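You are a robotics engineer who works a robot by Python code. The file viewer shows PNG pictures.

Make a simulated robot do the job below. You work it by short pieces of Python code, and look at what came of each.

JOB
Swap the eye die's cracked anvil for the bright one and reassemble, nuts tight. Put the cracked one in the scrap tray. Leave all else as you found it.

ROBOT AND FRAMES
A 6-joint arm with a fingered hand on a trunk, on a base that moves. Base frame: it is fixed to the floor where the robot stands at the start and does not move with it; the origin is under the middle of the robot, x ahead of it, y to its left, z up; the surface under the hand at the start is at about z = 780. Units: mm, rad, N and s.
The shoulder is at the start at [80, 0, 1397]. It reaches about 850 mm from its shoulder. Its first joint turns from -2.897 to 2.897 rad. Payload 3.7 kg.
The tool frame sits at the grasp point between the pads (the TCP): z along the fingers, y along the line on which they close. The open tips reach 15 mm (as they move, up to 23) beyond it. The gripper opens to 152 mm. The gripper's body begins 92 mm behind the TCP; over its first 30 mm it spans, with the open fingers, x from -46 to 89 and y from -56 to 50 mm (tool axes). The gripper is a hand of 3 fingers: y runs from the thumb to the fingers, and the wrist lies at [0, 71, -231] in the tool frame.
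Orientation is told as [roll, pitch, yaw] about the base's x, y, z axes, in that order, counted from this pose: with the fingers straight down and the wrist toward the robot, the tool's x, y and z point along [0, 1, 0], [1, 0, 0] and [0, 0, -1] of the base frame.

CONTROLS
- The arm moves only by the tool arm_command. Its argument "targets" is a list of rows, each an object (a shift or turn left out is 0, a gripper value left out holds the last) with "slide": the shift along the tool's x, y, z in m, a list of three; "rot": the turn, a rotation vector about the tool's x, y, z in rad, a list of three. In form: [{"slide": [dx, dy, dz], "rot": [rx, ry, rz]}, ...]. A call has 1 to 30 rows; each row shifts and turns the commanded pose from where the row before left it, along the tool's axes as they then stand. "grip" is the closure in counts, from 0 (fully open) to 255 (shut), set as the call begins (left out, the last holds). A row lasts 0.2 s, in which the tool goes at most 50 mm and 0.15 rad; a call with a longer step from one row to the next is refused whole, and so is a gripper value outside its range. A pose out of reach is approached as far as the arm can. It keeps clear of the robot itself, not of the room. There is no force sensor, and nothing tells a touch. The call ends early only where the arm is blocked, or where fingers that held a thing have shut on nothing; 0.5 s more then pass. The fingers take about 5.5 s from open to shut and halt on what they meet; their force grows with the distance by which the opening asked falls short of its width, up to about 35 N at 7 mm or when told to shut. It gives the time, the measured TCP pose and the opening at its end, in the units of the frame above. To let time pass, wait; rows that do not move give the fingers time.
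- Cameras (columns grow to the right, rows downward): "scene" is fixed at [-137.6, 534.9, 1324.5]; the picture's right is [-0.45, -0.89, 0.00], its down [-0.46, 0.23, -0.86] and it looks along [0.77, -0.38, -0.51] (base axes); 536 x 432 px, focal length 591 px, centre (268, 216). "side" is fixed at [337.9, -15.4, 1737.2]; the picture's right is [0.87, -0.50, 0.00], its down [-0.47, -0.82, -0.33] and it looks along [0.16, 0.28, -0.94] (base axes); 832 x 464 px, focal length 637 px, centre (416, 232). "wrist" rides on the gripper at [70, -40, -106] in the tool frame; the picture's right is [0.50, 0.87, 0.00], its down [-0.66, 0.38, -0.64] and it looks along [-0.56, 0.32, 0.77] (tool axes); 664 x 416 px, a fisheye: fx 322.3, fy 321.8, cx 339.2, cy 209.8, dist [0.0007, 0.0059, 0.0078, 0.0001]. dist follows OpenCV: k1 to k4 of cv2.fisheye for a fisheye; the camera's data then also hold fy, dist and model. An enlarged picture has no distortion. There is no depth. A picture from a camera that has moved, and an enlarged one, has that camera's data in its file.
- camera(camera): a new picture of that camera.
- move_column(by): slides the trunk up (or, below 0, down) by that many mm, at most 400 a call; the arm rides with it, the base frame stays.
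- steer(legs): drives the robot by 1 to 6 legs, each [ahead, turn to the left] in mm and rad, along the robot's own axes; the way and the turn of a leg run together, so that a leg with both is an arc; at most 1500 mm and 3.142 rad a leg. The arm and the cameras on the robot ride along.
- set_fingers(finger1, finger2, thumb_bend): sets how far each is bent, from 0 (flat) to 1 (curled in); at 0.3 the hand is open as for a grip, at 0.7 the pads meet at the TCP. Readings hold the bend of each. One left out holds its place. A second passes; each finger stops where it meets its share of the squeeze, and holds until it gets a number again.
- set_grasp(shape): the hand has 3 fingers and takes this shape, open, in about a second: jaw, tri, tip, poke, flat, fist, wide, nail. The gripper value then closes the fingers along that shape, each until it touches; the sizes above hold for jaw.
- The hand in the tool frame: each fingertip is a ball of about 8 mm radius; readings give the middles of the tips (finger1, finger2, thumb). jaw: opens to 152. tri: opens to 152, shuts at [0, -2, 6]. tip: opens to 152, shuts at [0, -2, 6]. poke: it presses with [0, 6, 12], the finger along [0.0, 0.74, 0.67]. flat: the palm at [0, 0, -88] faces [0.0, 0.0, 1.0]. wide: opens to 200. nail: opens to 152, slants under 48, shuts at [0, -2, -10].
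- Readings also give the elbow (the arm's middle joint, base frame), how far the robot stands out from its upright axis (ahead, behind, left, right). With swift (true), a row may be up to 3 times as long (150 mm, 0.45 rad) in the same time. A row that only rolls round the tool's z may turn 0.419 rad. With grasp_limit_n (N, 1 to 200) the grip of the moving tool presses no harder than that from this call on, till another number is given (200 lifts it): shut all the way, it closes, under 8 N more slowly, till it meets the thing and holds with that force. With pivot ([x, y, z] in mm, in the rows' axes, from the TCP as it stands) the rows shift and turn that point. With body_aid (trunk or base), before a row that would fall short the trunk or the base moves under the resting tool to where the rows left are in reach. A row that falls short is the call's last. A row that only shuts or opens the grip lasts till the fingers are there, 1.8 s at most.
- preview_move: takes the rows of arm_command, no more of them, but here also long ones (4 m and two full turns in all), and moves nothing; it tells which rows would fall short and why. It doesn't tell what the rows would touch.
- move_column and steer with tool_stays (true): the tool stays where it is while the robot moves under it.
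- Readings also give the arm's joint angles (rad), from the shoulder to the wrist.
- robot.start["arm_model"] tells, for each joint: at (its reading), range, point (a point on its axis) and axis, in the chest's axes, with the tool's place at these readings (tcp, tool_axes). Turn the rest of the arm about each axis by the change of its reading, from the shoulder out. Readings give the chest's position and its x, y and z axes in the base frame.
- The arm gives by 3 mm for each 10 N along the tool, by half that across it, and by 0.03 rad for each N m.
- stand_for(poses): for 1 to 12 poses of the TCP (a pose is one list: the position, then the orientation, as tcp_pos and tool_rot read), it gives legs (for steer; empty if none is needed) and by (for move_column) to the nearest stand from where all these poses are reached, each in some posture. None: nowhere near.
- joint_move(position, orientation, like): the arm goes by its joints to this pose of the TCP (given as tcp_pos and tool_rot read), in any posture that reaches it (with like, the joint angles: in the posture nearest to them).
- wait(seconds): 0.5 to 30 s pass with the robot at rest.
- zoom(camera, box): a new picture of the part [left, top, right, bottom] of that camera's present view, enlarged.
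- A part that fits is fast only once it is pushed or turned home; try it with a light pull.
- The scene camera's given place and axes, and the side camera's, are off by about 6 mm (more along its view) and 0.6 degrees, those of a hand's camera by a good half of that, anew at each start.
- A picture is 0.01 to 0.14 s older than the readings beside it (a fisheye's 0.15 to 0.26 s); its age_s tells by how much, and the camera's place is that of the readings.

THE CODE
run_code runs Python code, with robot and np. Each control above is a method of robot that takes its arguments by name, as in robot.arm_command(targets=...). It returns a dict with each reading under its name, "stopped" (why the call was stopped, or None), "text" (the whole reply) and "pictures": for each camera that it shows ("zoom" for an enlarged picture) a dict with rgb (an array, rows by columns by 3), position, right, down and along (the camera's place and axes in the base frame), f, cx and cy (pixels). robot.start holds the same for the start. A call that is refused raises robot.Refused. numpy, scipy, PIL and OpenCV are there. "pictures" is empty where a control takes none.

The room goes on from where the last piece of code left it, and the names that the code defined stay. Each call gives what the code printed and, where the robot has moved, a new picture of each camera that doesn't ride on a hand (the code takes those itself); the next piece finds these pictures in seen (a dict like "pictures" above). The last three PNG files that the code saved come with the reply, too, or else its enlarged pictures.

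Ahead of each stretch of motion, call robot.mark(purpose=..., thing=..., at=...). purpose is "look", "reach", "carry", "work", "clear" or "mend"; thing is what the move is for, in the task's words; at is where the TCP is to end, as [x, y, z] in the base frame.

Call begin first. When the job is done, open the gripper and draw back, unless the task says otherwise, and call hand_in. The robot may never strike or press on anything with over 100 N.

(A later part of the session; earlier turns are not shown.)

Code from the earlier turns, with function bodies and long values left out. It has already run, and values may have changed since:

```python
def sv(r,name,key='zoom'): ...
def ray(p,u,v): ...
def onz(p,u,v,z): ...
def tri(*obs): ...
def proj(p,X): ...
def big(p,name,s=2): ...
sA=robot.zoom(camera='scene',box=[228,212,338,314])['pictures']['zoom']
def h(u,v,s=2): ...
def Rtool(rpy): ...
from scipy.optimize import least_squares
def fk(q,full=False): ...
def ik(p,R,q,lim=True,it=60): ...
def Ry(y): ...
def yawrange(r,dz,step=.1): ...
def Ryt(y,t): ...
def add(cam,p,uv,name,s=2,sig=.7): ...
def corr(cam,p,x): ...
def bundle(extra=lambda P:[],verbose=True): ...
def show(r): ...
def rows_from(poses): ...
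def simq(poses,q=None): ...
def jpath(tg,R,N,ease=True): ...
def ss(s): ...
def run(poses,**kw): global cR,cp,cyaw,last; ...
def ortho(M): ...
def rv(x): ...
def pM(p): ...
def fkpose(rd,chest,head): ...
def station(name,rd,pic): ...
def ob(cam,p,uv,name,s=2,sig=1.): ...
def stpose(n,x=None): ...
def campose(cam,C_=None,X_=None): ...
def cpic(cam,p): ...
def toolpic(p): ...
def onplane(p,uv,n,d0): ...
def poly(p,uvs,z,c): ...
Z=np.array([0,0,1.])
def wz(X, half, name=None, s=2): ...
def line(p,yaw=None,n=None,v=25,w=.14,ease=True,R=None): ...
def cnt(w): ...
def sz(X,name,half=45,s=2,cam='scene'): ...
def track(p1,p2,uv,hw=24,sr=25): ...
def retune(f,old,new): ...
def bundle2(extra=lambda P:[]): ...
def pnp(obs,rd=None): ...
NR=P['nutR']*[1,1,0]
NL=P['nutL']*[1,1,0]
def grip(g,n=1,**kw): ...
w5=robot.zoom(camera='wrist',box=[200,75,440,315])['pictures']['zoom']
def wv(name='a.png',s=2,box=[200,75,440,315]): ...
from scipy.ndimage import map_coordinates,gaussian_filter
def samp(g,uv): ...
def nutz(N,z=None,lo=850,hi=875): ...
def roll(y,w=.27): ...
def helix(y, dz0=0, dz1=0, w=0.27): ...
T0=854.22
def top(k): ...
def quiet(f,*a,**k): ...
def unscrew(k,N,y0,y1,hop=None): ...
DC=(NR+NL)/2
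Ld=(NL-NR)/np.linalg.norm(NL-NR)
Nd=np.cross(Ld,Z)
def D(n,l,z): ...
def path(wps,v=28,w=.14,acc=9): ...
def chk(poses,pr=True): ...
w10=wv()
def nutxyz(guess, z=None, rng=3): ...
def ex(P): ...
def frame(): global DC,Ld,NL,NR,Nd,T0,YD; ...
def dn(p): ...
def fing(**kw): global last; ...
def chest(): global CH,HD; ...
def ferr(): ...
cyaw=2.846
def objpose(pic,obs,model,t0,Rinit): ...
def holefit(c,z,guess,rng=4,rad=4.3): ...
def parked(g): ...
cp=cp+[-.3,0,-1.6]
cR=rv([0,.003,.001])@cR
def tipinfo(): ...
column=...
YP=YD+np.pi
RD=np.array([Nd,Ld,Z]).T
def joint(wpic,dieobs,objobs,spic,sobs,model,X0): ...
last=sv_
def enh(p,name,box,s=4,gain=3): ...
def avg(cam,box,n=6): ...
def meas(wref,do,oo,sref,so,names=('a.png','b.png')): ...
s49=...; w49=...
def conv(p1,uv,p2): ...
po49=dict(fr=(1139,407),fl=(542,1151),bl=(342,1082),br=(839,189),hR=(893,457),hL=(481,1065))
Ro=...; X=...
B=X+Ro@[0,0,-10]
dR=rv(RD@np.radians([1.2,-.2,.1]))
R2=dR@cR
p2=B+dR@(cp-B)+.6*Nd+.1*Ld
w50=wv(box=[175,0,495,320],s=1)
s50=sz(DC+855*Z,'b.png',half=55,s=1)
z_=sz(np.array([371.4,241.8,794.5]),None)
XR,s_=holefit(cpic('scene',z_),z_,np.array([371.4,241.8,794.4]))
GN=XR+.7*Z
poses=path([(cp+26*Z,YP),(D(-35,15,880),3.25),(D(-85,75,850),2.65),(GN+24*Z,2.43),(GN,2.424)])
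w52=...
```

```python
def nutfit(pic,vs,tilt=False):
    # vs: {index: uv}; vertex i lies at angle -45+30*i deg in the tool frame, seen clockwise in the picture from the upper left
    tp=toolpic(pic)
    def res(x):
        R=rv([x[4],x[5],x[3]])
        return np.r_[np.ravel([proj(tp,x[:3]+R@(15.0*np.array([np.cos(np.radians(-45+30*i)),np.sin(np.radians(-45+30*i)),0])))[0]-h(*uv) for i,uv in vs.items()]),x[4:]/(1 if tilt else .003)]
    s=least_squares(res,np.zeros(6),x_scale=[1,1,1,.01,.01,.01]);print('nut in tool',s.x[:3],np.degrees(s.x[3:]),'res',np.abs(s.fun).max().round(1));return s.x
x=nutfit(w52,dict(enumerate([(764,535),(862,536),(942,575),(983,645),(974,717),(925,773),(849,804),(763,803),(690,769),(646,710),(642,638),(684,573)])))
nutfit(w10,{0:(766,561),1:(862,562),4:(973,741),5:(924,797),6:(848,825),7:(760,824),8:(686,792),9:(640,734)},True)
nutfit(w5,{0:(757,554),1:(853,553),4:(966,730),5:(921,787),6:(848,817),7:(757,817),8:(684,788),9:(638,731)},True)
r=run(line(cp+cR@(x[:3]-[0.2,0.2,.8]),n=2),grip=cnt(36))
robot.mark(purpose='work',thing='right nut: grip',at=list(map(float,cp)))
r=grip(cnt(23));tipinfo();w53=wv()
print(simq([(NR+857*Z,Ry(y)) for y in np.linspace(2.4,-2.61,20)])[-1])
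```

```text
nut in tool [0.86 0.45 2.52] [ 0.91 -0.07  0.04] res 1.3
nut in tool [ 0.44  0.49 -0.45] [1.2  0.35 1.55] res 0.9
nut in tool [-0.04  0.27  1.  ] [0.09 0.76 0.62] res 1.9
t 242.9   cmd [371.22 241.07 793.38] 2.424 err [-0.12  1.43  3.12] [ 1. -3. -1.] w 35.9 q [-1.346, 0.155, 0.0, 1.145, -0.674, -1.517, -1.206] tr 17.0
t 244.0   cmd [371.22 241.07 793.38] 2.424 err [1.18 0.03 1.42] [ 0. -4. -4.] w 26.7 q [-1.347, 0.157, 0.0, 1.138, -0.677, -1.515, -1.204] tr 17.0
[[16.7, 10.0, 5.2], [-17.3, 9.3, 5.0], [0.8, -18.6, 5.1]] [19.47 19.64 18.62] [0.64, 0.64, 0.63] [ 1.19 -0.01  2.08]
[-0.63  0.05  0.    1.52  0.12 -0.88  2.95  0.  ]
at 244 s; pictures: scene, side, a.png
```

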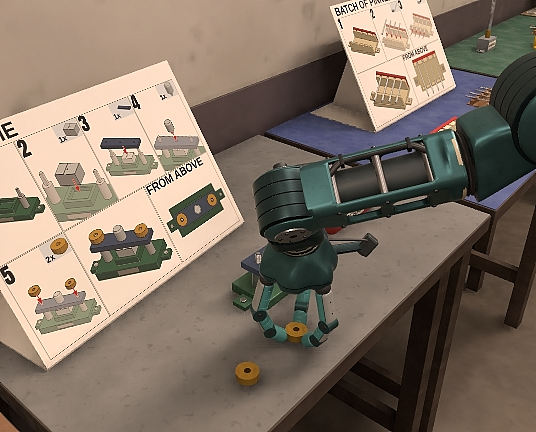

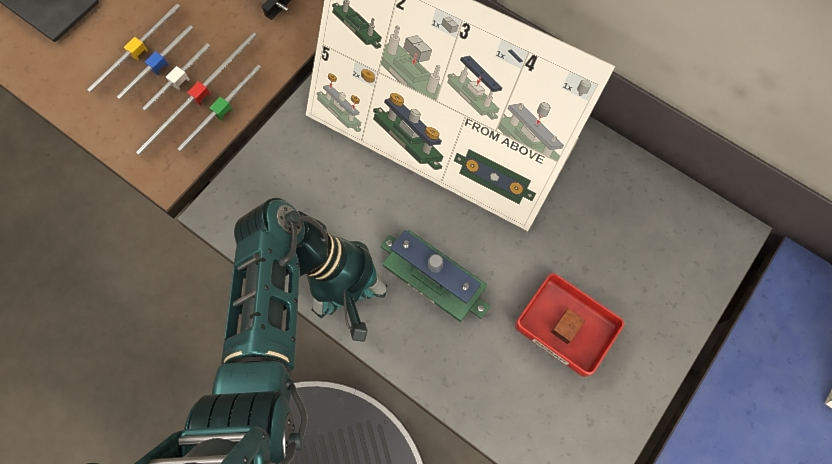

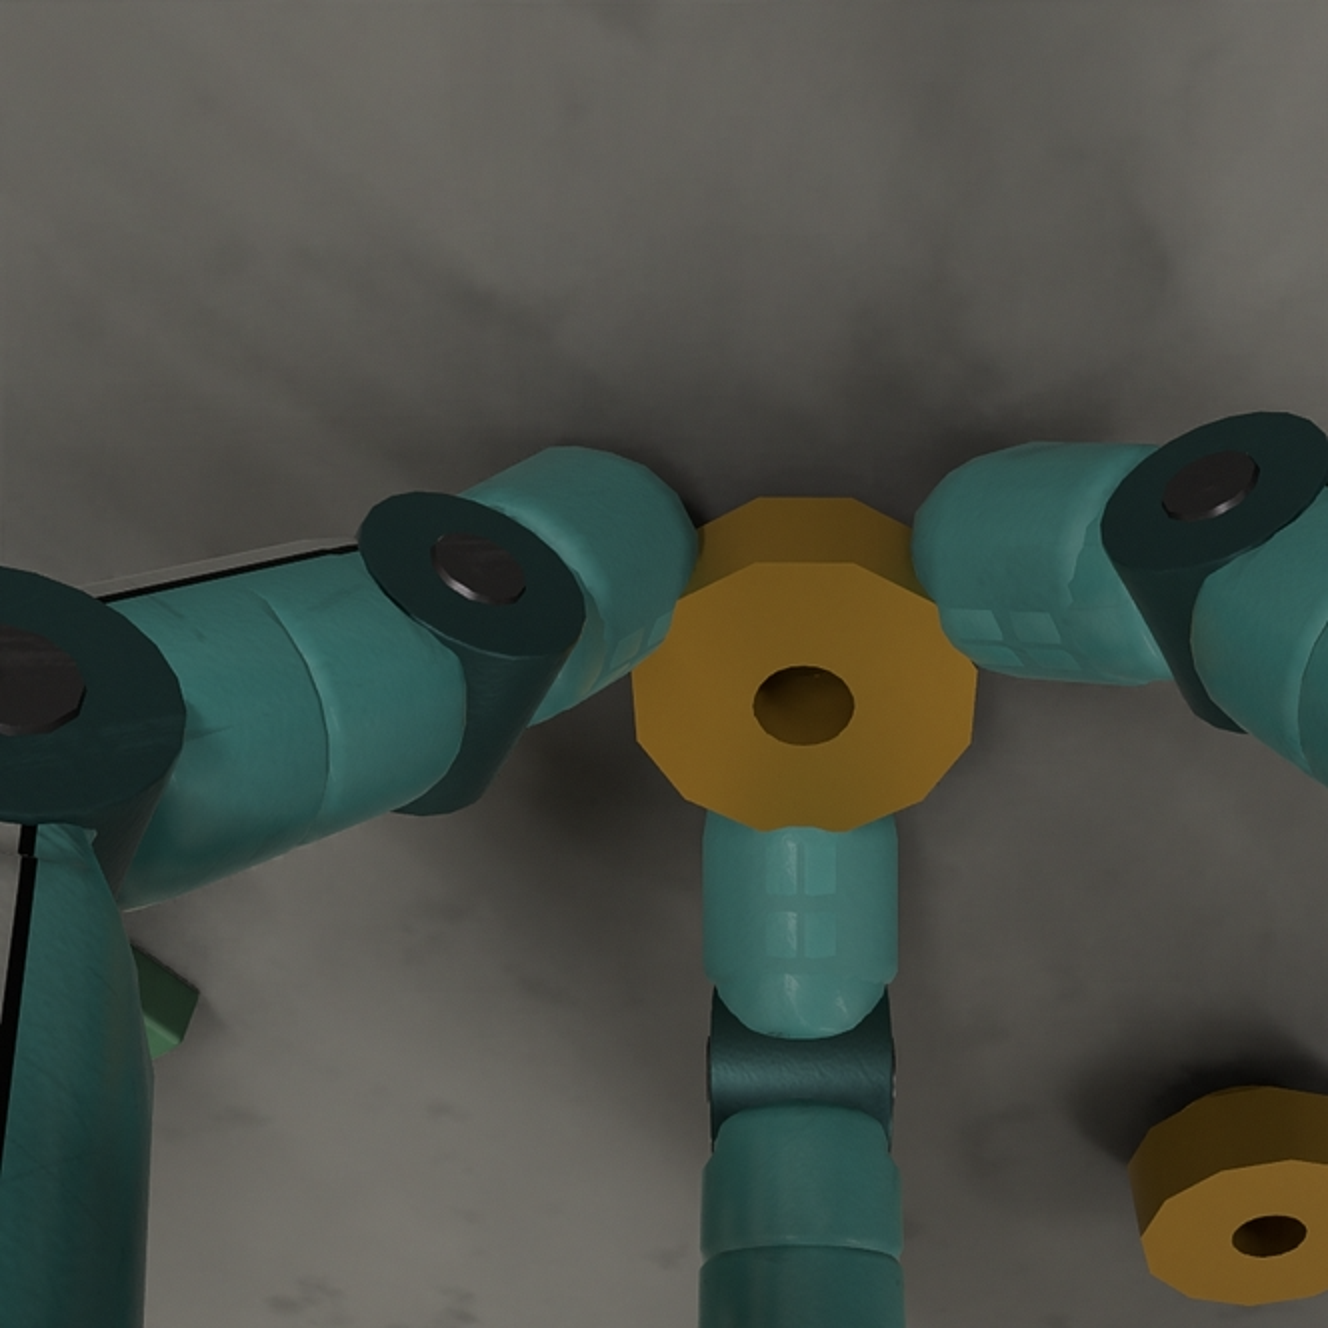

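```python
xn=nutfit(w53,{0:(761,562),1:(858,564),4:(971,744),5:(922,801),6:(846,831),7:(759,830),8:(684,797),9:(637,738)},True)
robot.mark(purpose='carry',thing='right nut',at=list(map(float,NR+857*Z)))
r=column(14)
HN=NR+868*Z+.6*Ld
poses=path([(cp+22*Z-4*Ld,2.36),(D(-65,5,870),2.05),(D(-14,-49,880),1.75),(HN+5*Z,1.63),(HN,1.6)])
if chk(poses):
    r=run(poses);tipinfo();w54=wv(box=[190,30,480,320]);s54=sz(NR+860*Z,'b.png',half=35)
```

```text
nut in tool [ 0.2   0.32 -0.75] [ 0.79 -0.41  0.67] res 0.6
None [371.5, 241.2, 807.8] [371.22 241.07 807.38] [-837.0, 3.0] [ 0.32 -0.04 -0.13]
[-100.24   92.19  812.04    2.42] [ 1.15 -1.53 -1.2   0.  ]
[-100.25   89.8   824.7     2.38] [ 1.22 -1.59 -1.22  0.  ]
[-97.2   77.38 840.55   2.3 ] [ 1.31 -1.66 -1.23  0.01]
[-89.16  54.89 852.33   2.23] [ 1.37 -1.7  -1.26  0.  ]
[-79.46  31.67 861.56   2.15] [ 1.41 -1.73 -1.29  0.01]
[-67.55   8.84 868.96   2.07] [ 1.41 -1.75 -1.3   0.01]
[-52.11 -12.   873.93   1.97] [ 1.38 -1.77 -1.29  0.  ]
[-37.29 -29.21 877.24   1.89] [ 1.33 -1.77 -1.28  0.01]
[-23.91 -42.27 879.33   1.81] [ 1.27 -1.78 -1.25  0.01]
[-11.53 -49.97 879.78   1.73] [ 1.19 -1.79 -1.19  0.01]
[ -2.19 -52.75 875.89   1.66] [ 1.1  -1.79 -1.12  0.01]
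[ -0.   -53.26 870.33   1.61] [ 1.04 -1.78 -1.06  0.  ]
[ -0.   -53.26 868.     1.6 ] [ 1.02 -1.78 -1.04  0.  ]
13 rows ok q4min 1.02 q6min -1.79 |q7| 1.30
t 247.7   cmd [520.83 146.81 868.  ] 1.6 err [0.17 2.69 0.9 ] [-2. -1.  0.] w 26.6 q [-0.817, 0.393, 0.0, 1.021, -0.6, -1.78, -1.045] tr 3.0
[[16.7, 10.0, 5.2], [-17.3, 9.3, 5.0], [0.8, -18.6, 5.1]] [19.47 19.64 18.62] [0.64, 0.64, 0.63] [0.71 0.47 0.65]
at 248 s; pictures: scene, side, a.png, b.png
```

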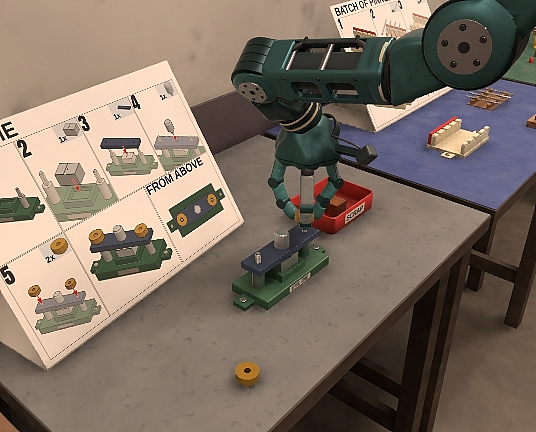

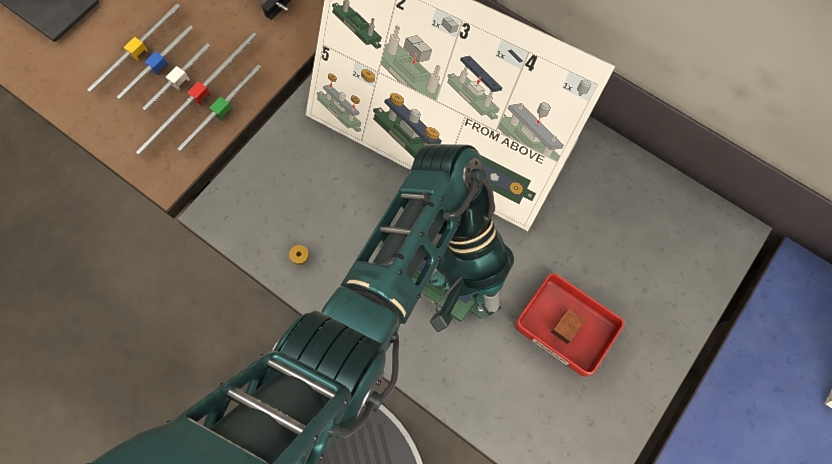

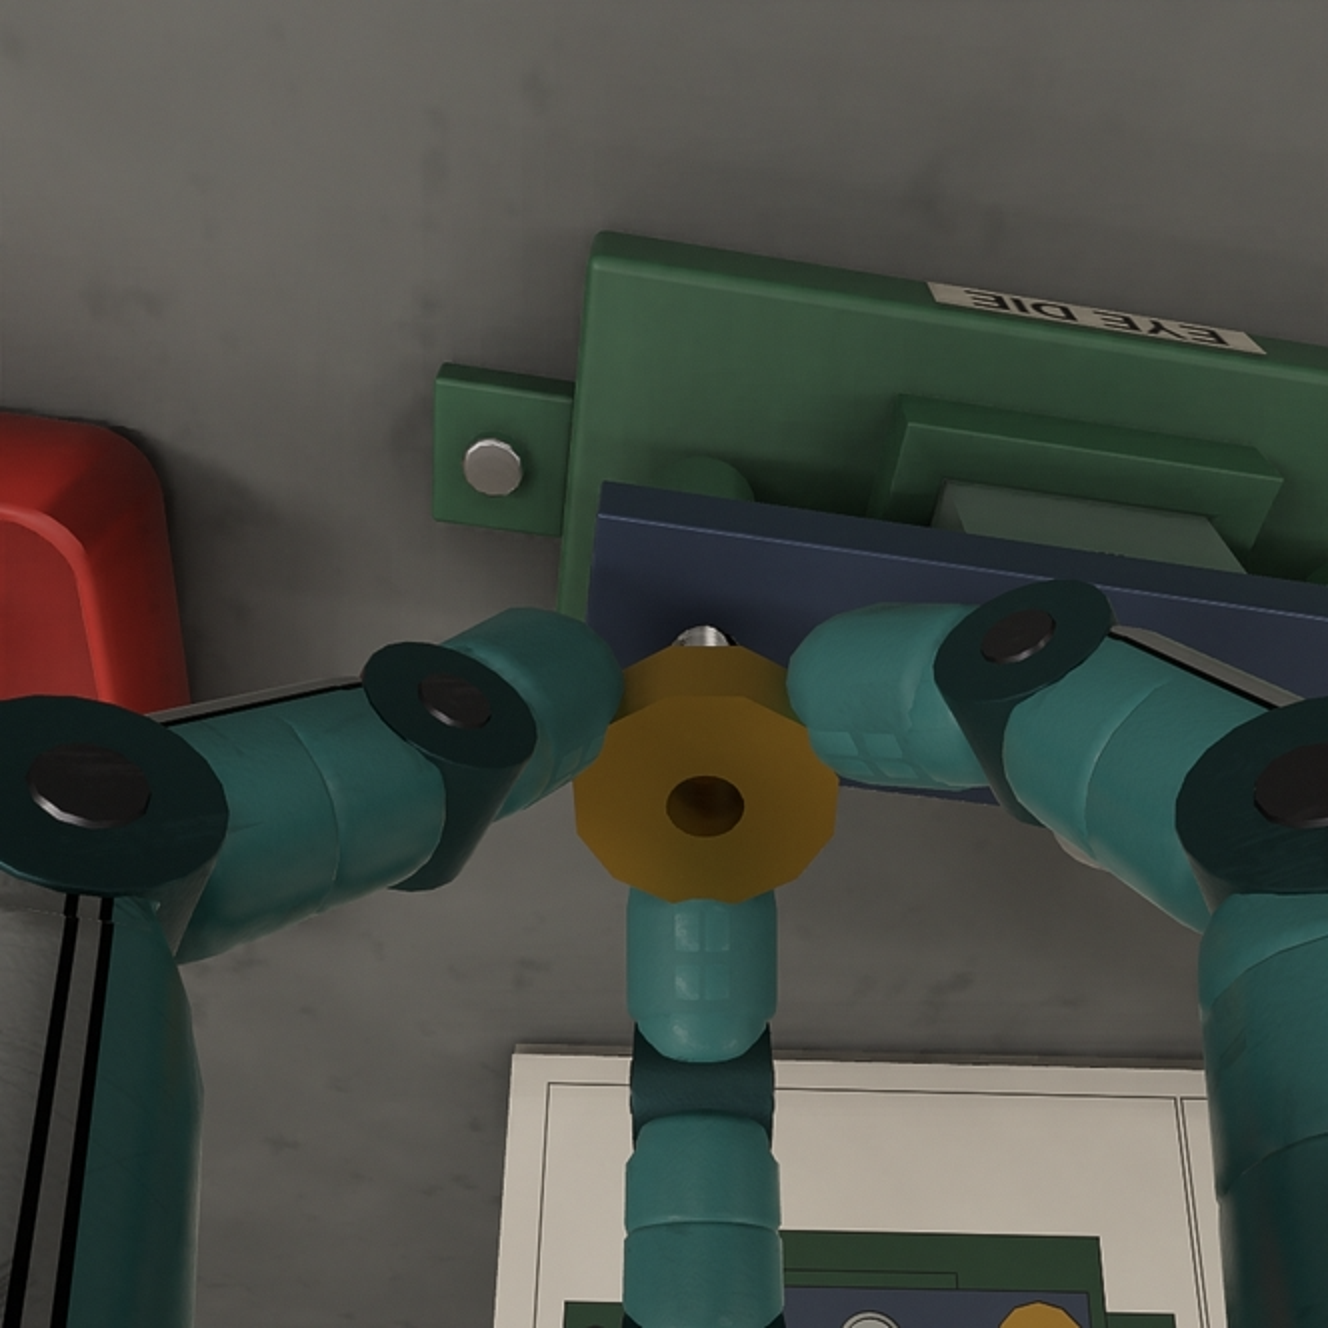

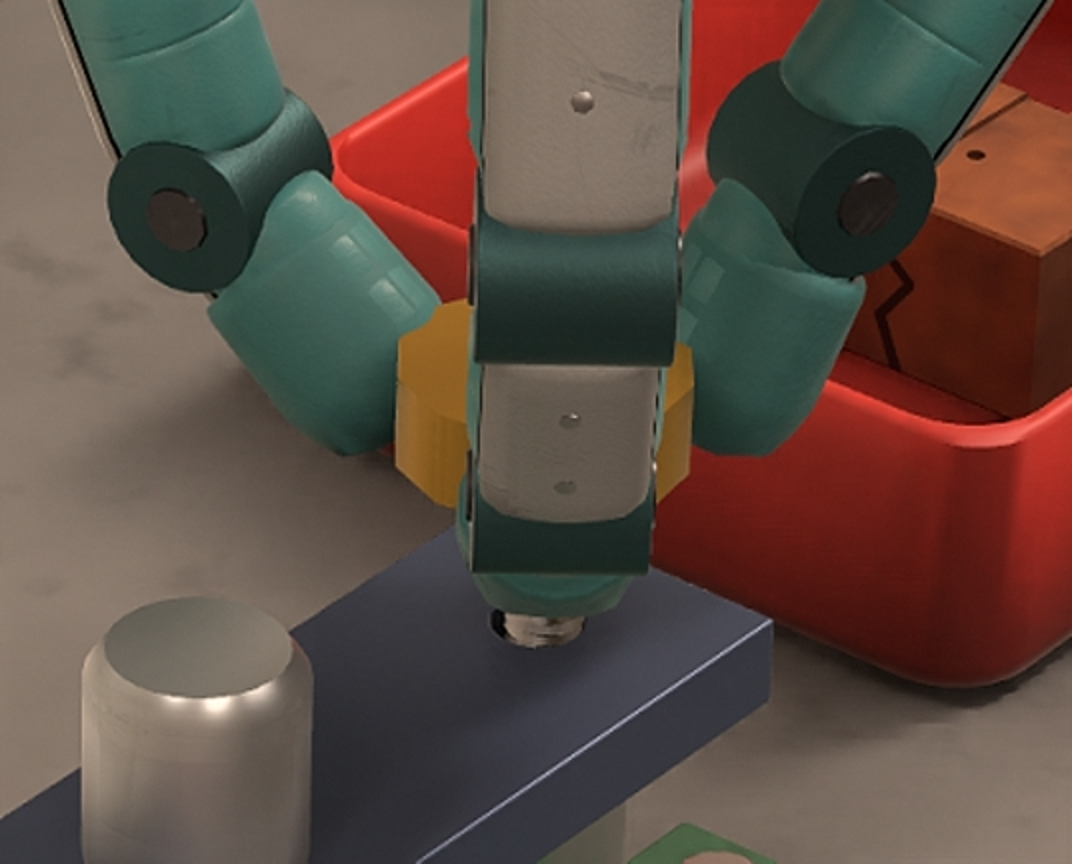

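```python
p,R=pnp([(w54,(493,467),'boltR'),(w54,(909,423),'seat_fr'),(w54,(1283,479),'seat_fl'),(w54,(901,394),'seat_fr_b'),(w54,(1258,447),'seat_fl_b')])
Xn=p+R@xn[:3];print('nut top - stud',Xn-NR,dn(Xn)-dn(NR))
c_=cpic('scene',s54);print('scene: stud axis px',(proj(c_,NR+864*Z)[0]+.5)*2-.5,'nut by pnp',(proj(c_,Xn-5*Z)[0]+.5)*2-.5,'seen',(396.5+692)/2,'px/mm',2*c_['f']/900)
print((proj(toolpic(w54),xn[:3])[0]+.5)*2-.5,(proj(toolpic(w54),R.T@(NR+838*Z-p))[0]+.5)*2-.5)
```

```text
pnp [521.34 146.47 869.03] -cmd [ 0.51 -0.34  1.03] [-3.5 -2.1  2.8] res 2.0
nut top - stud [  0.05   0.53 869.78] [  0.26   0.47 869.78]
scene: stud axis px [552.91 399.23] nut by pnp [548.2  393.46] seen 544.25 px/mm 10.060444444444444
[705.64 806.24] [700.82 653.08]
at 248 s; pictures: none, as the robot has not moved
```

```python
p2=cp+[-.3,-.65,0]
r=run([(p2-1*Z,Ry(1.58)),(p2-3*Z,Ry(1.54)),(p2-6*Z,Ry(1.48)),(p2-8.5*Z,Ry(1.42))]);tipinfo()
w55=wv(box=[190,30,480,320],s=1);s55=sz(NR+860*Z,'b.png',half=35,s=1);print(track(w54,w55,(705,806),24)-[705,806])
```

```text
t 248.9   cmd [520.53 146.16 859.5 ] 1.42 err [1.67 0.14 0.9 ] [-4. -1.  3.] w 26.6 q [-0.798, 0.445, 0.0, 0.901, -0.532, -1.806, -0.873] tr 3.0
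[[16.7, 10.0, 5.2], [-17.3, 9.3, 5.0], [0.8, -18.6, 5.1]] [19.47 19.64 18.62] [0.64, 0.64, 0.63] [1.03 0.25 1.03]
[-0.3  -0.96]
at 249 s; pictures: scene, side, a.png, b.png
```

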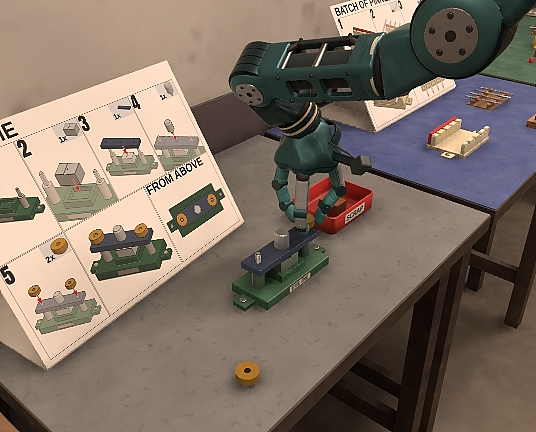

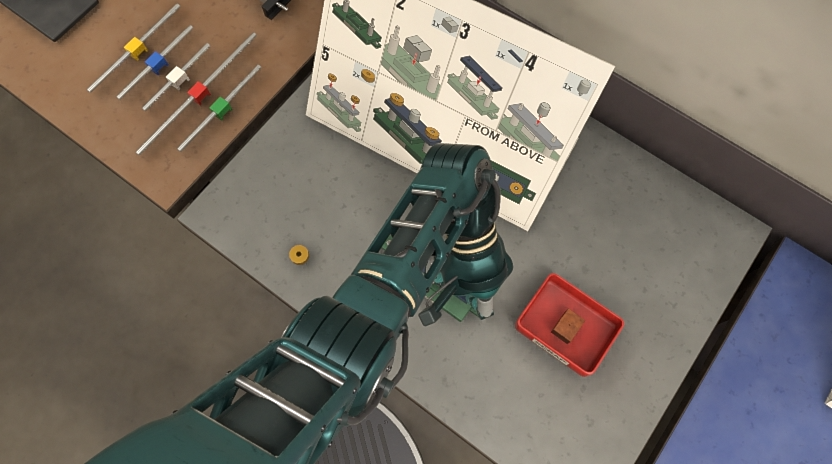

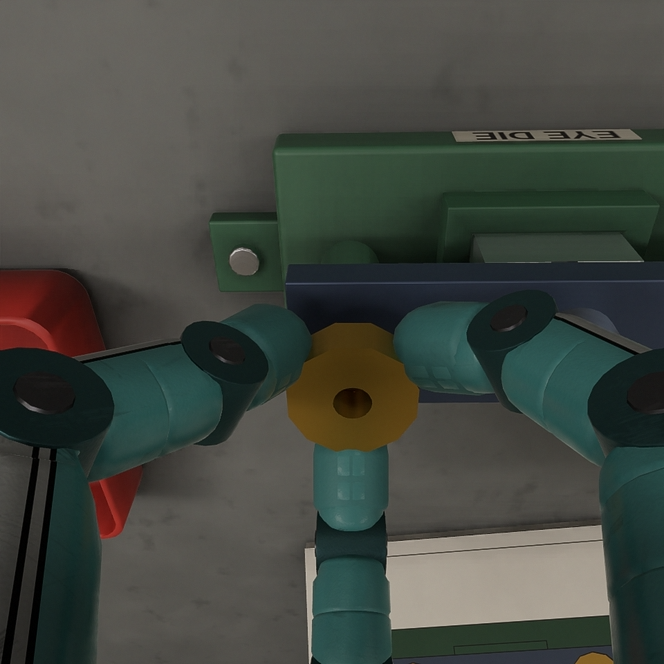

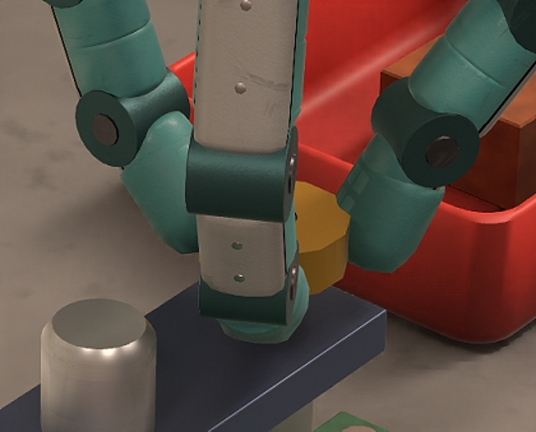

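```python
robot.mark(purpose='work',thing='right nut: screw on and tighten, regripping between strokes',at=list(map(float,NR+853.5*Z)))
print('ref tight',nutz(NR,sA),nutz(NL,sA),T0)
poses=[(cp.copy(),Ry(y)) for y in (1.3,1.1,.9,.72)]+[(cp-1*Z,Ry(.6)),(cp-3.5*Z,Ry(.54)),(cp-5.5*Z,Ry(.53))]
chk(poses,False);r=run(poses);tipinfo();m0=nutz(NR);print(m0);w56=wv('c.png',s=1)
if m0[0]<858:
    r=run(helix(-2.61,-.3,-.3));tipinfo();w57=wv();s57=sz(NR+855*Z,'b.png',half=35);print(nutz(NR))
```

```text
ref tight (853.25, 34.9) (853.05, 35.0) 853.0106688616133
7 rows ok q4min 0.56 q6min -1.91 |q7| 0.77
t 250.5   cmd [520.53 146.16 854.  ] 0.53 err [0.17 1.24 2.9 ] [-2. -2. -0.] w 26.6 q [-0.675, 0.607, 0.0, 0.585, -0.07, -1.887, -0.098] tr 3.0
[[16.7, 10.0, 5.2], [-17.3, 9.3, 5.0], [0.8, -18.6, 5.1]] [19.47 19.64 18.62] [0.64, 0.64, 0.63] [ 0.3  -0.18  2.23]
(856.9, 20.5)
t 253.7   cmd [520.53 146.16 853.4 ] -2.61 err [0.87 0.54 3.4 ] [ 3. -5. -1.] w 26.2 q [-0.63, 0.058, 0.0, 1.449, 0.131, -0.813, 2.939] tr 3.0
[[16.7, 10.0, 5.2], [-17.3, 9.3, 5.0], [0.8, -18.6, 5.1]] [19.47 19.64 18.62] [0.64, 0.64, 0.63] [1.54 1.2  2.64]
(867.55, 4.0)
at 254 s; pictures: scene, side, c.png, a.png, b.png
```

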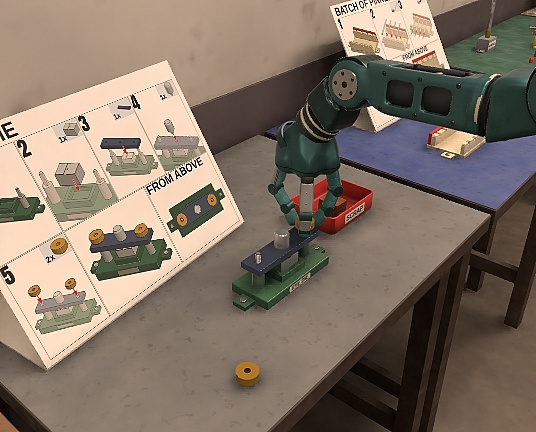

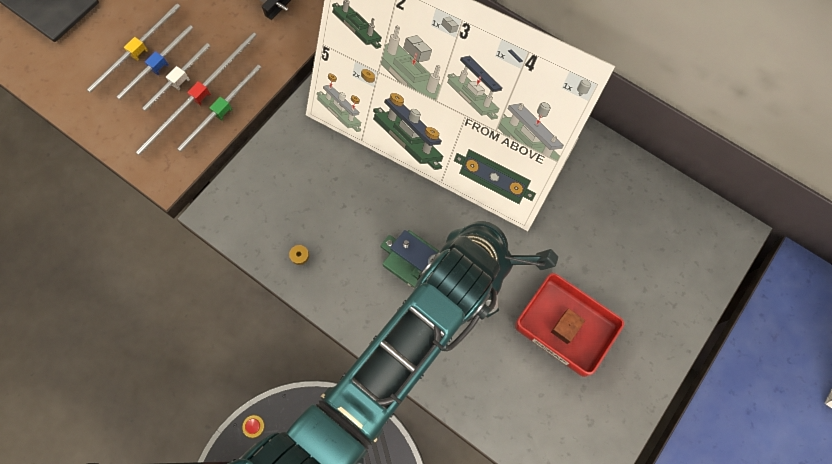

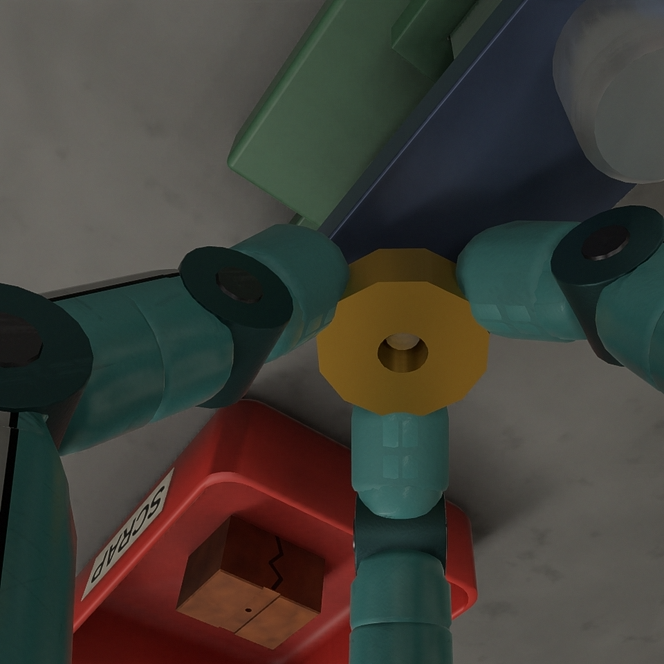

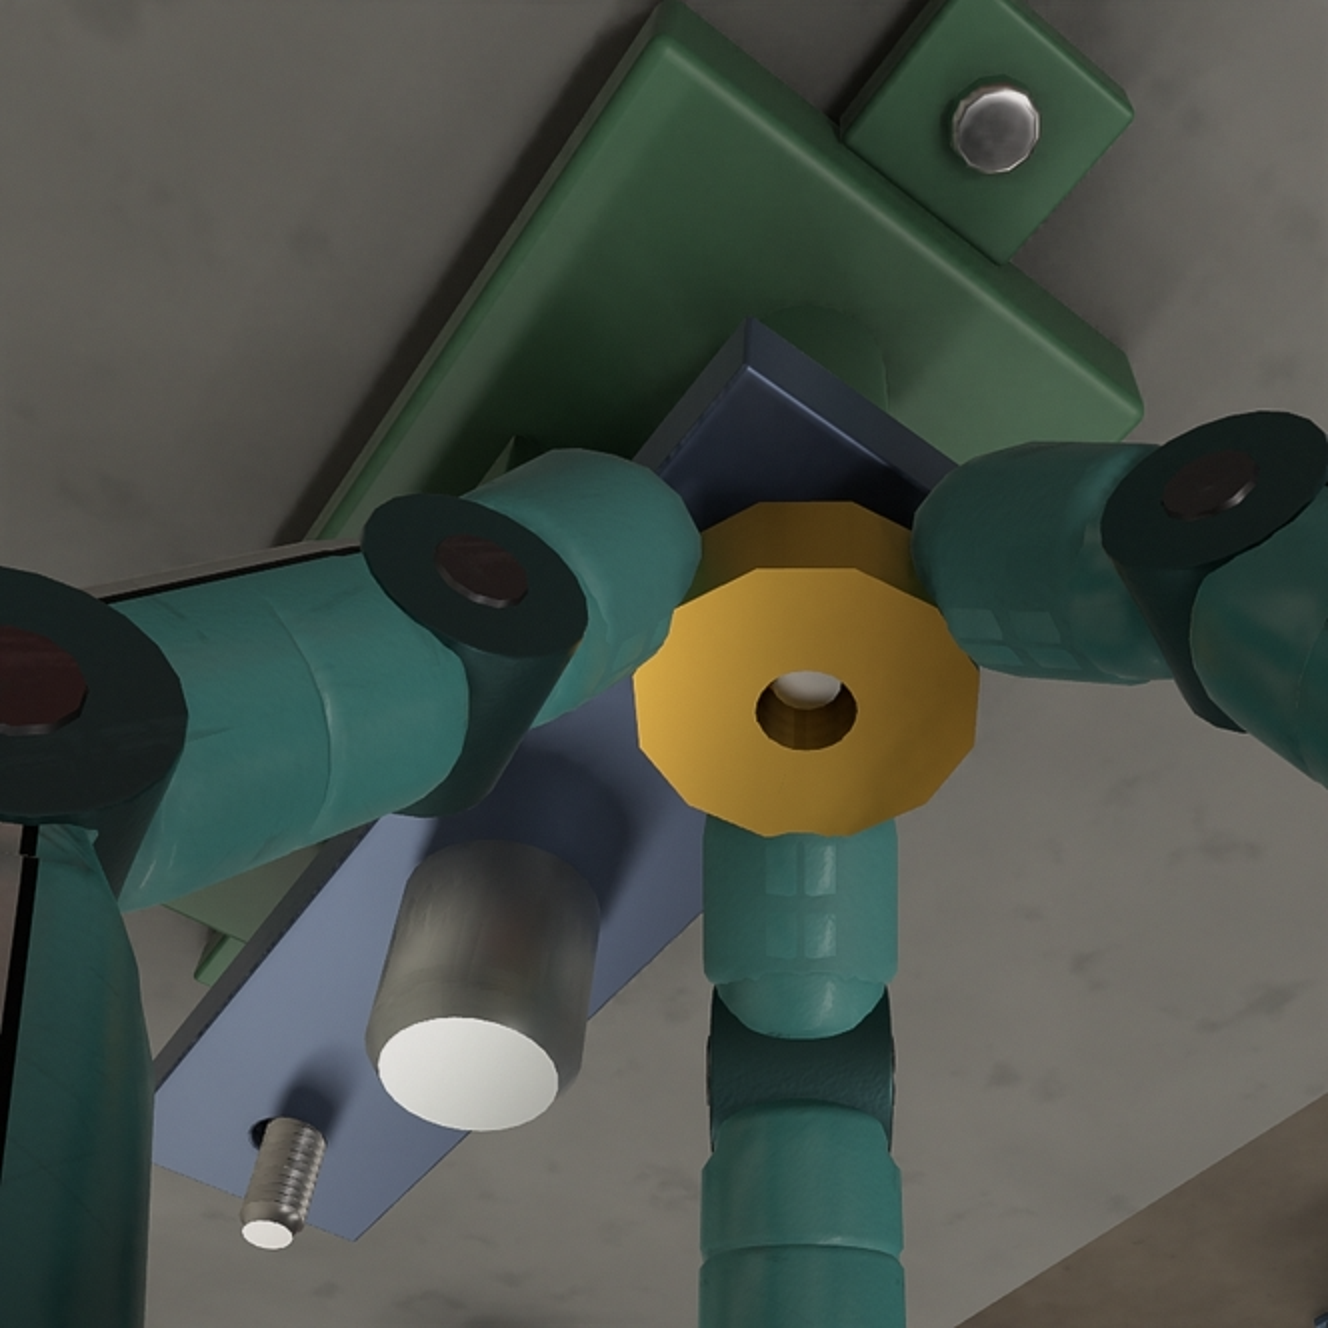

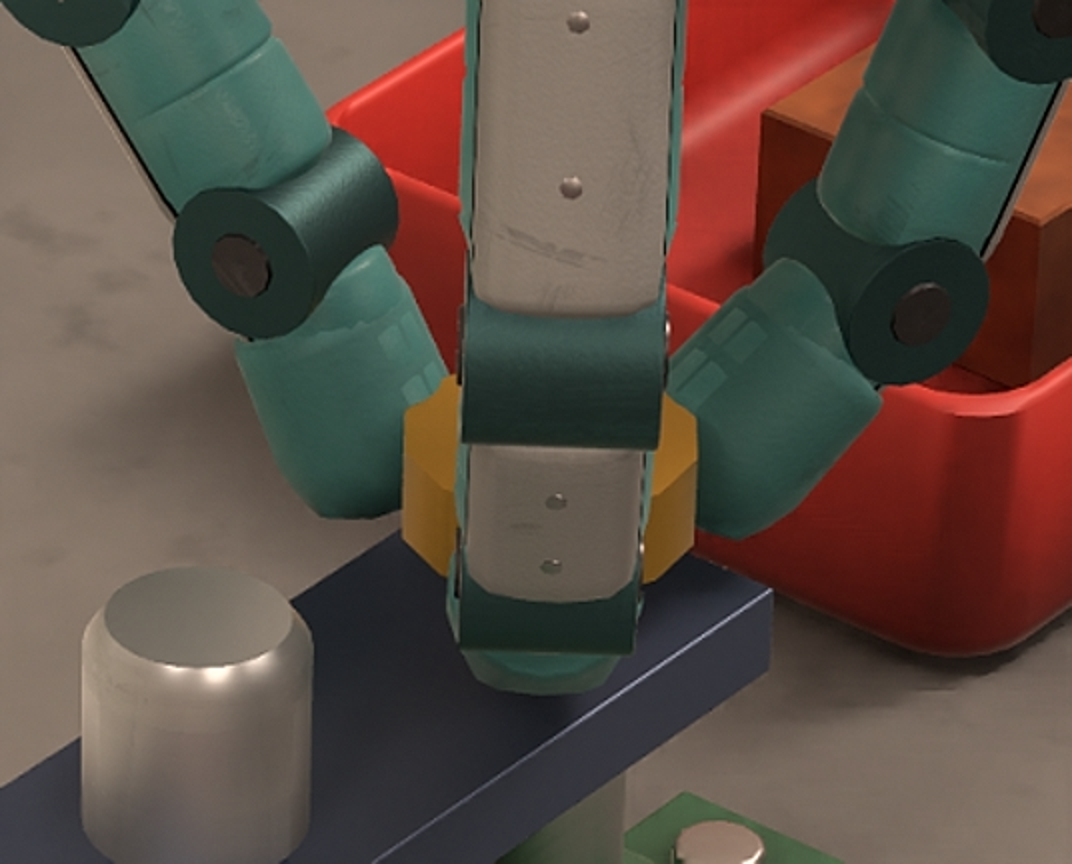

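```python
def back(N,y0,ztop):
    quiet(grip,cnt(39));quiet(run,helix(y0,ztop+.2-cp[2],0));m=nutz(N);print('open at start',m,ferr());return m
m=back(NR,.53,856.1);w58=wv(s=1);s58=sz(NR+855*Z,'b.png',half=35,s=1)
```

```text
open at start (856.4, 21.5) [1.11 0.3  1.71]
at 258 s; pictures: scene, side, a.png, b.png
```

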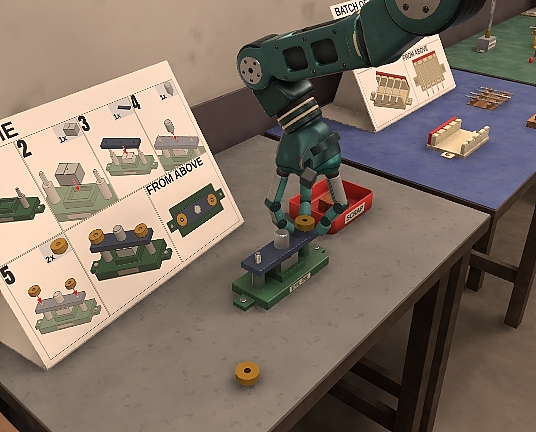

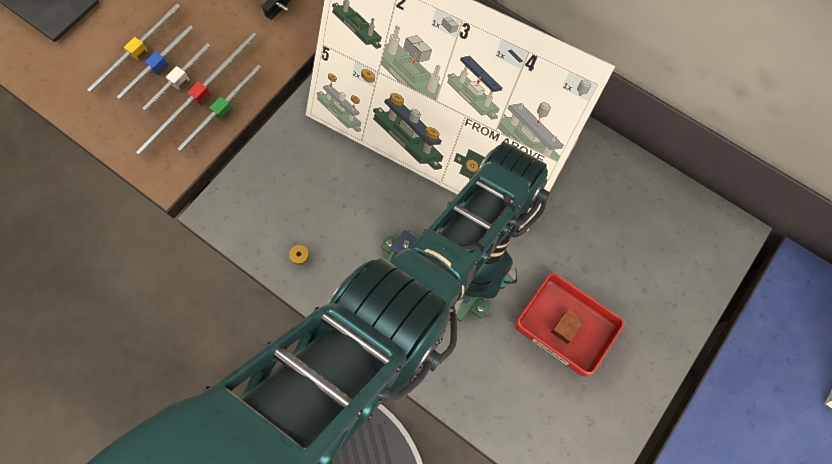

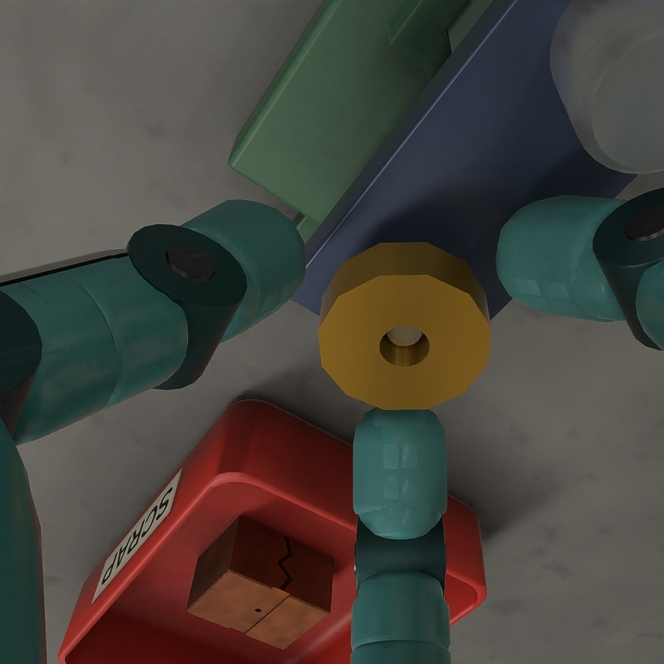

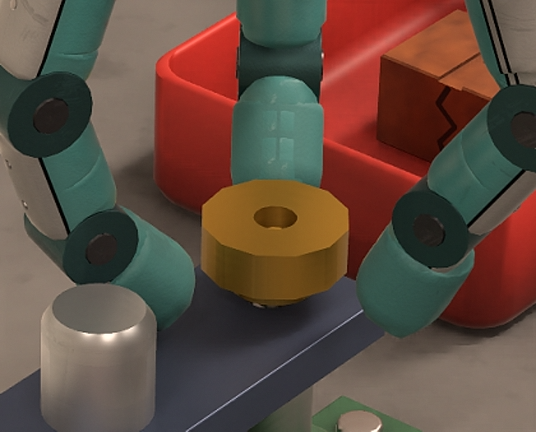

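```python
zt=856.15
for i in range(4):
    quiet(grip,cnt(23));r=quiet(run,helix(-2.61,-.7,-.3));zt-=.625
    print('end',r['grip_width'],round(r['tool_rot'][2]-cyaw,3),ferr())
    m=back(NR,.53,zt)
    if abs(m[0]-.25-zt)>.35: break
w59=wv();s59=sz(NR+855*Z,'b.png',half=35,s=1)
```

```text
end 27.1 -0.001 [0.01 0.42 0.47]
open at start (855.7, 19.5) [0.28 0.2  1.33]
end 29.6 -0.006 [0.61 0.97 0.88]
open at start (855.05, 21.2) [-0.1 -0.6  0.6]
end 28.0 -0.003 [0.88 0.69 0.63]
open at start (854.45, 25.0) [ 0.2  -0.54  1.08]
end 27.5 -0.003 [1.34 0.34 0.88]
open at start (853.8, 28.4) [-0.41 -0.4   0.7 ]
at 296 s; pictures: scene, side, a.png, b.png
```

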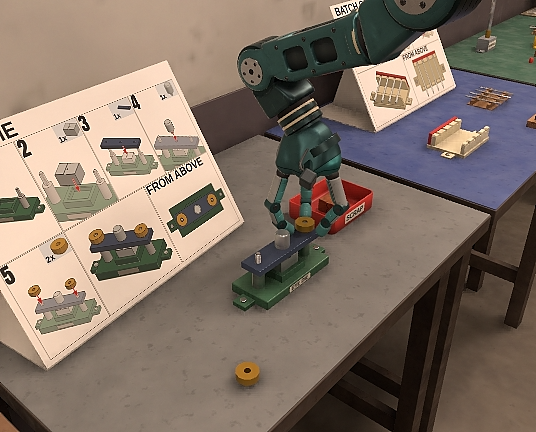

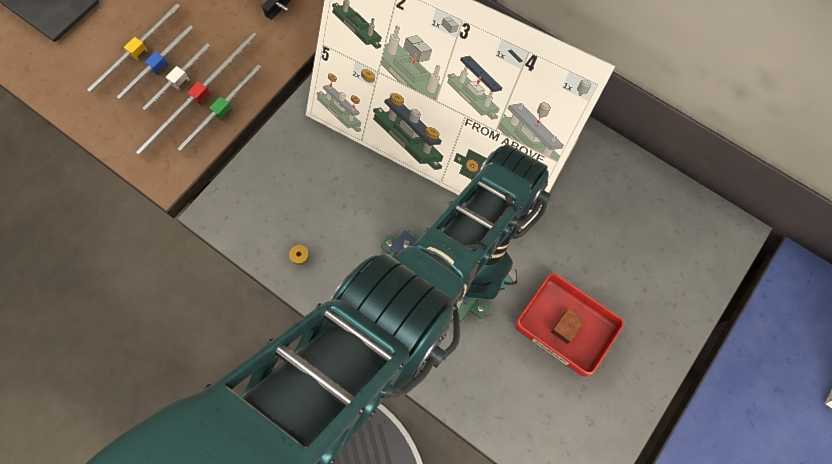

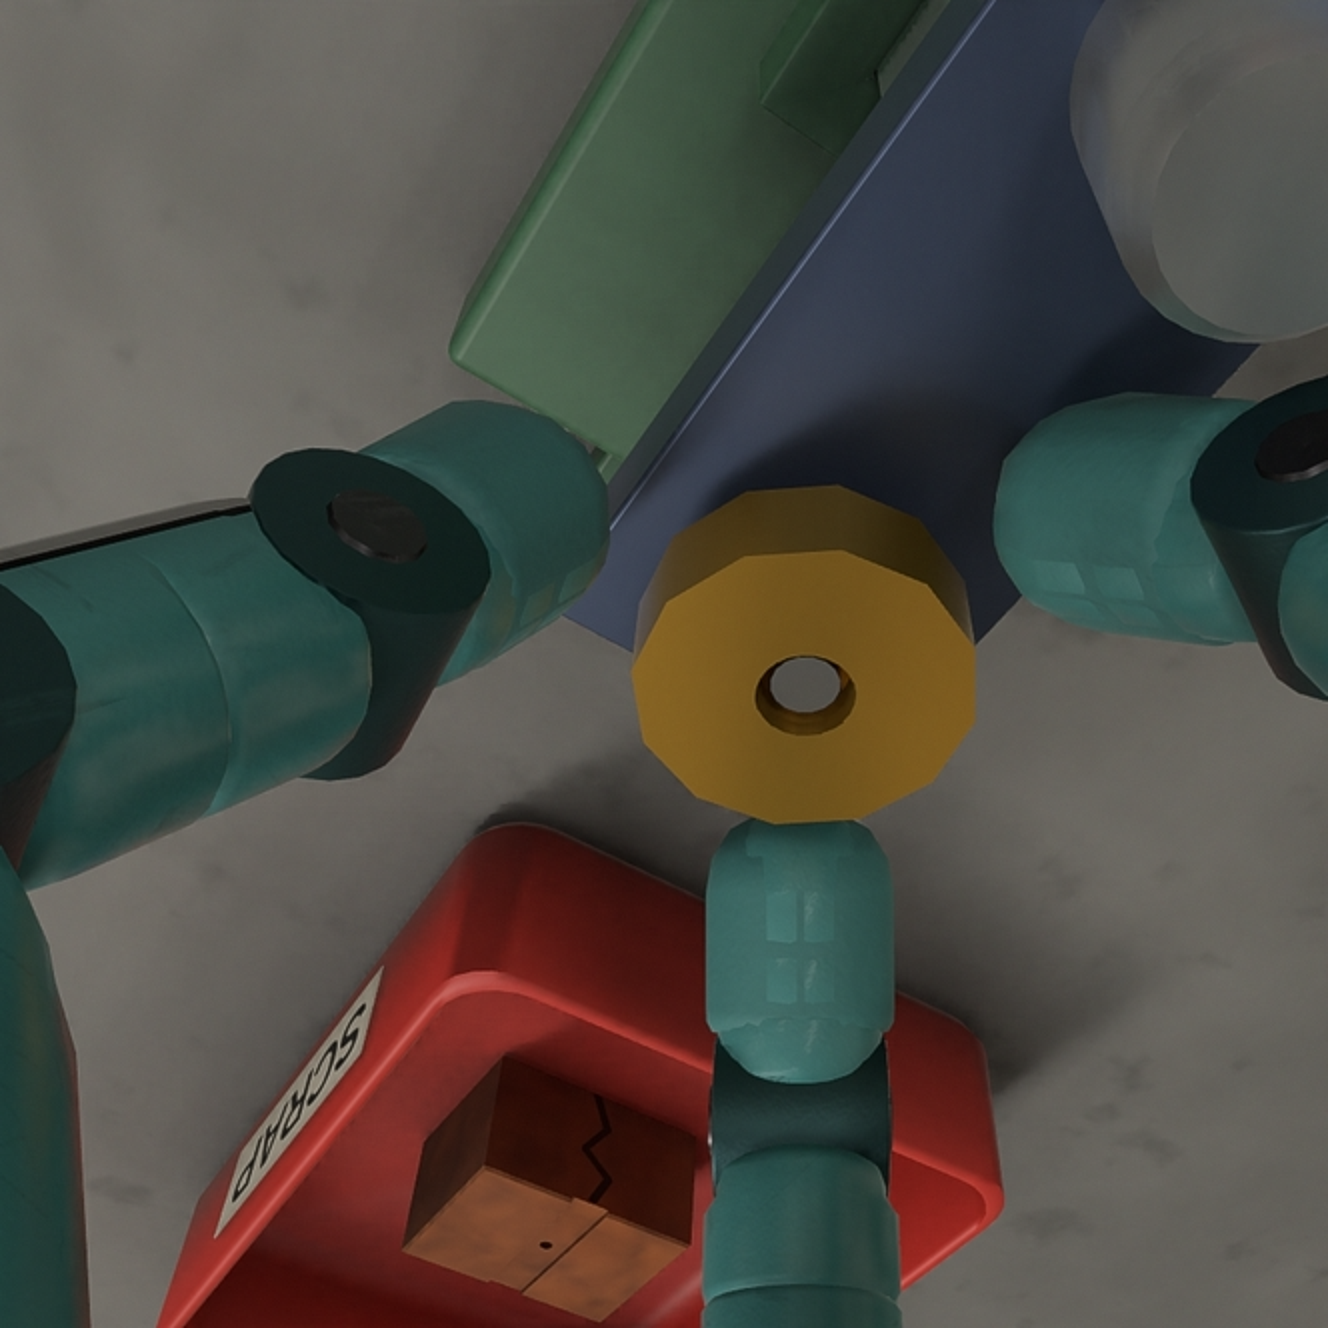

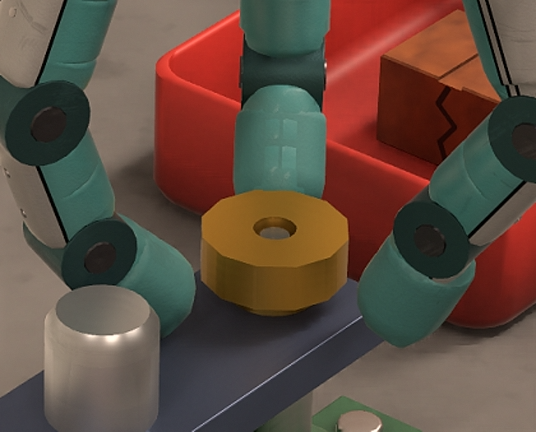

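```python
def nutang(pic,x0=None):
    # angle of the 12-gon in the tool frame from its outline against the blue/grey background
    tp=toolpic(pic);im=pic['rgb'].astype(float);g=gaussian_filter(np.clip((im[...,0]+im[...,1]-2*im[...,2])/(im.sum(2)+10),0,.7)*(im[...,0]>im[...,1])*(im[...,1]>.5*im[...,0]),.8)
    def sc(x):
        o=0;pts=[]
        for i in (2,3,4,5,7,8,9,10):
            a=np.radians(-30+30*i)+x[3];n=np.array([np.cos(a),np.sin(a),0]);t=np.array([-n[1],n[0],0])
            pts+=[(x[:3]+14.49*n+s*t,n) for s in np.linspace(-3.6,3.6,9)]
        for i in (11,0,1):
            a=np.radians(-30+30*i)+x[3];n=np.array([np.cos(a),np.sin(a),0]);t=np.array([-n[1],n[0],0])
            pts+=[(x[:3]+14.49*n+s*t+[0,0,10],n) for s in np.linspace(-3.6,3.6,9)]
        A=np.array([p for p,n in pts]);N_=np.array([n for p,n in pts])
        return -(samp(g,proj(tp,A-.25*N_))-samp(g,proj(tp,A+.25*N_))).mean()
    from scipy.optimize import minimize
    best=None
    for a in np.radians([-10,-3,3,10]):
      for c in ([x0[:3]] if x0 is not None else [[.2,.3,.5],[.2,.3,-.7],[.5,.6,1.5]]):
        x=np.r_[c,a];s=minimize(sc,x,method='Nelder-Mead',options=dict(initial_simplex=x+np.r_[np.zeros((1,4)),np.diag([.4,.4,.6,.05])],xatol=.005,fatol=1e-4))
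        if best is None or s.fun<best.fun: best=s
    return best.x,round(-best.fun,2)
def tstat(x0=None):
    w=wv(None);x,q=nutang(w,x0);lag=(last['tool_rot'][2]-cyaw+np.pi)%(2*np.pi)-np.pi
    print('yaw %.2f lag %.3f nut in hand'%(cyaw,lag),x[:3],'%.1f deg'%np.degrees(x[3]),q,'w',last['grip_width'],ferr());return x,lag,w
quiet(grip,255);x0,_,_=tstat()
quiet(run,helix(-1.9,-.5,-.2));x,lag,w=tstat(x0)
while cyaw>-2.5 and lag<.02 and abs(np.degrees(x[3]-x0[3]))<4:
    quiet(run,line(cp,max(cyaw-.18,-2.62),n=2));x,lag,w=tstat(x)
big(w,'a.png');s60=sz(NR+855*Z,'b.png',half=35,s=1)
```

```text
yaw 0.53 lag -0.002 nut in hand [ 0.18  0.57 -0.59] -2.4 deg 0.29 w 26.6 [-0.   -0.3   0.37]
yaw -1.90 lag 0.002 nut in hand [ 0.38  0.07 -1.05] -1.2 deg 0.28 w 26.0 [0.96 0.54 0.55]
yaw -2.08 lag -0.001 nut in hand [ 0.48  0.04 -0.82] -1.3 deg 0.28 w 26.0 [0.11 1.11 0.86]
yaw -2.26 lag 0.001 nut in hand [ 0.48  0.   -0.92] -1.4 deg 0.27 w 26.1 [1.03 0.85 0.99]
yaw -2.44 lag 0.002 nut in hand [ 0.46  0.01 -0.79] -1.8 deg 0.28 w 25.8 [-0.06  0.45  0.31]
yaw -2.62 lag -0.003 nut in hand [ 0.26  0.29 -0.6 ] -1.3 deg 0.27 w 26.2 [1.18 0.76 0.96]
at 305 s; pictures: scene, side, a.png, b.png
```

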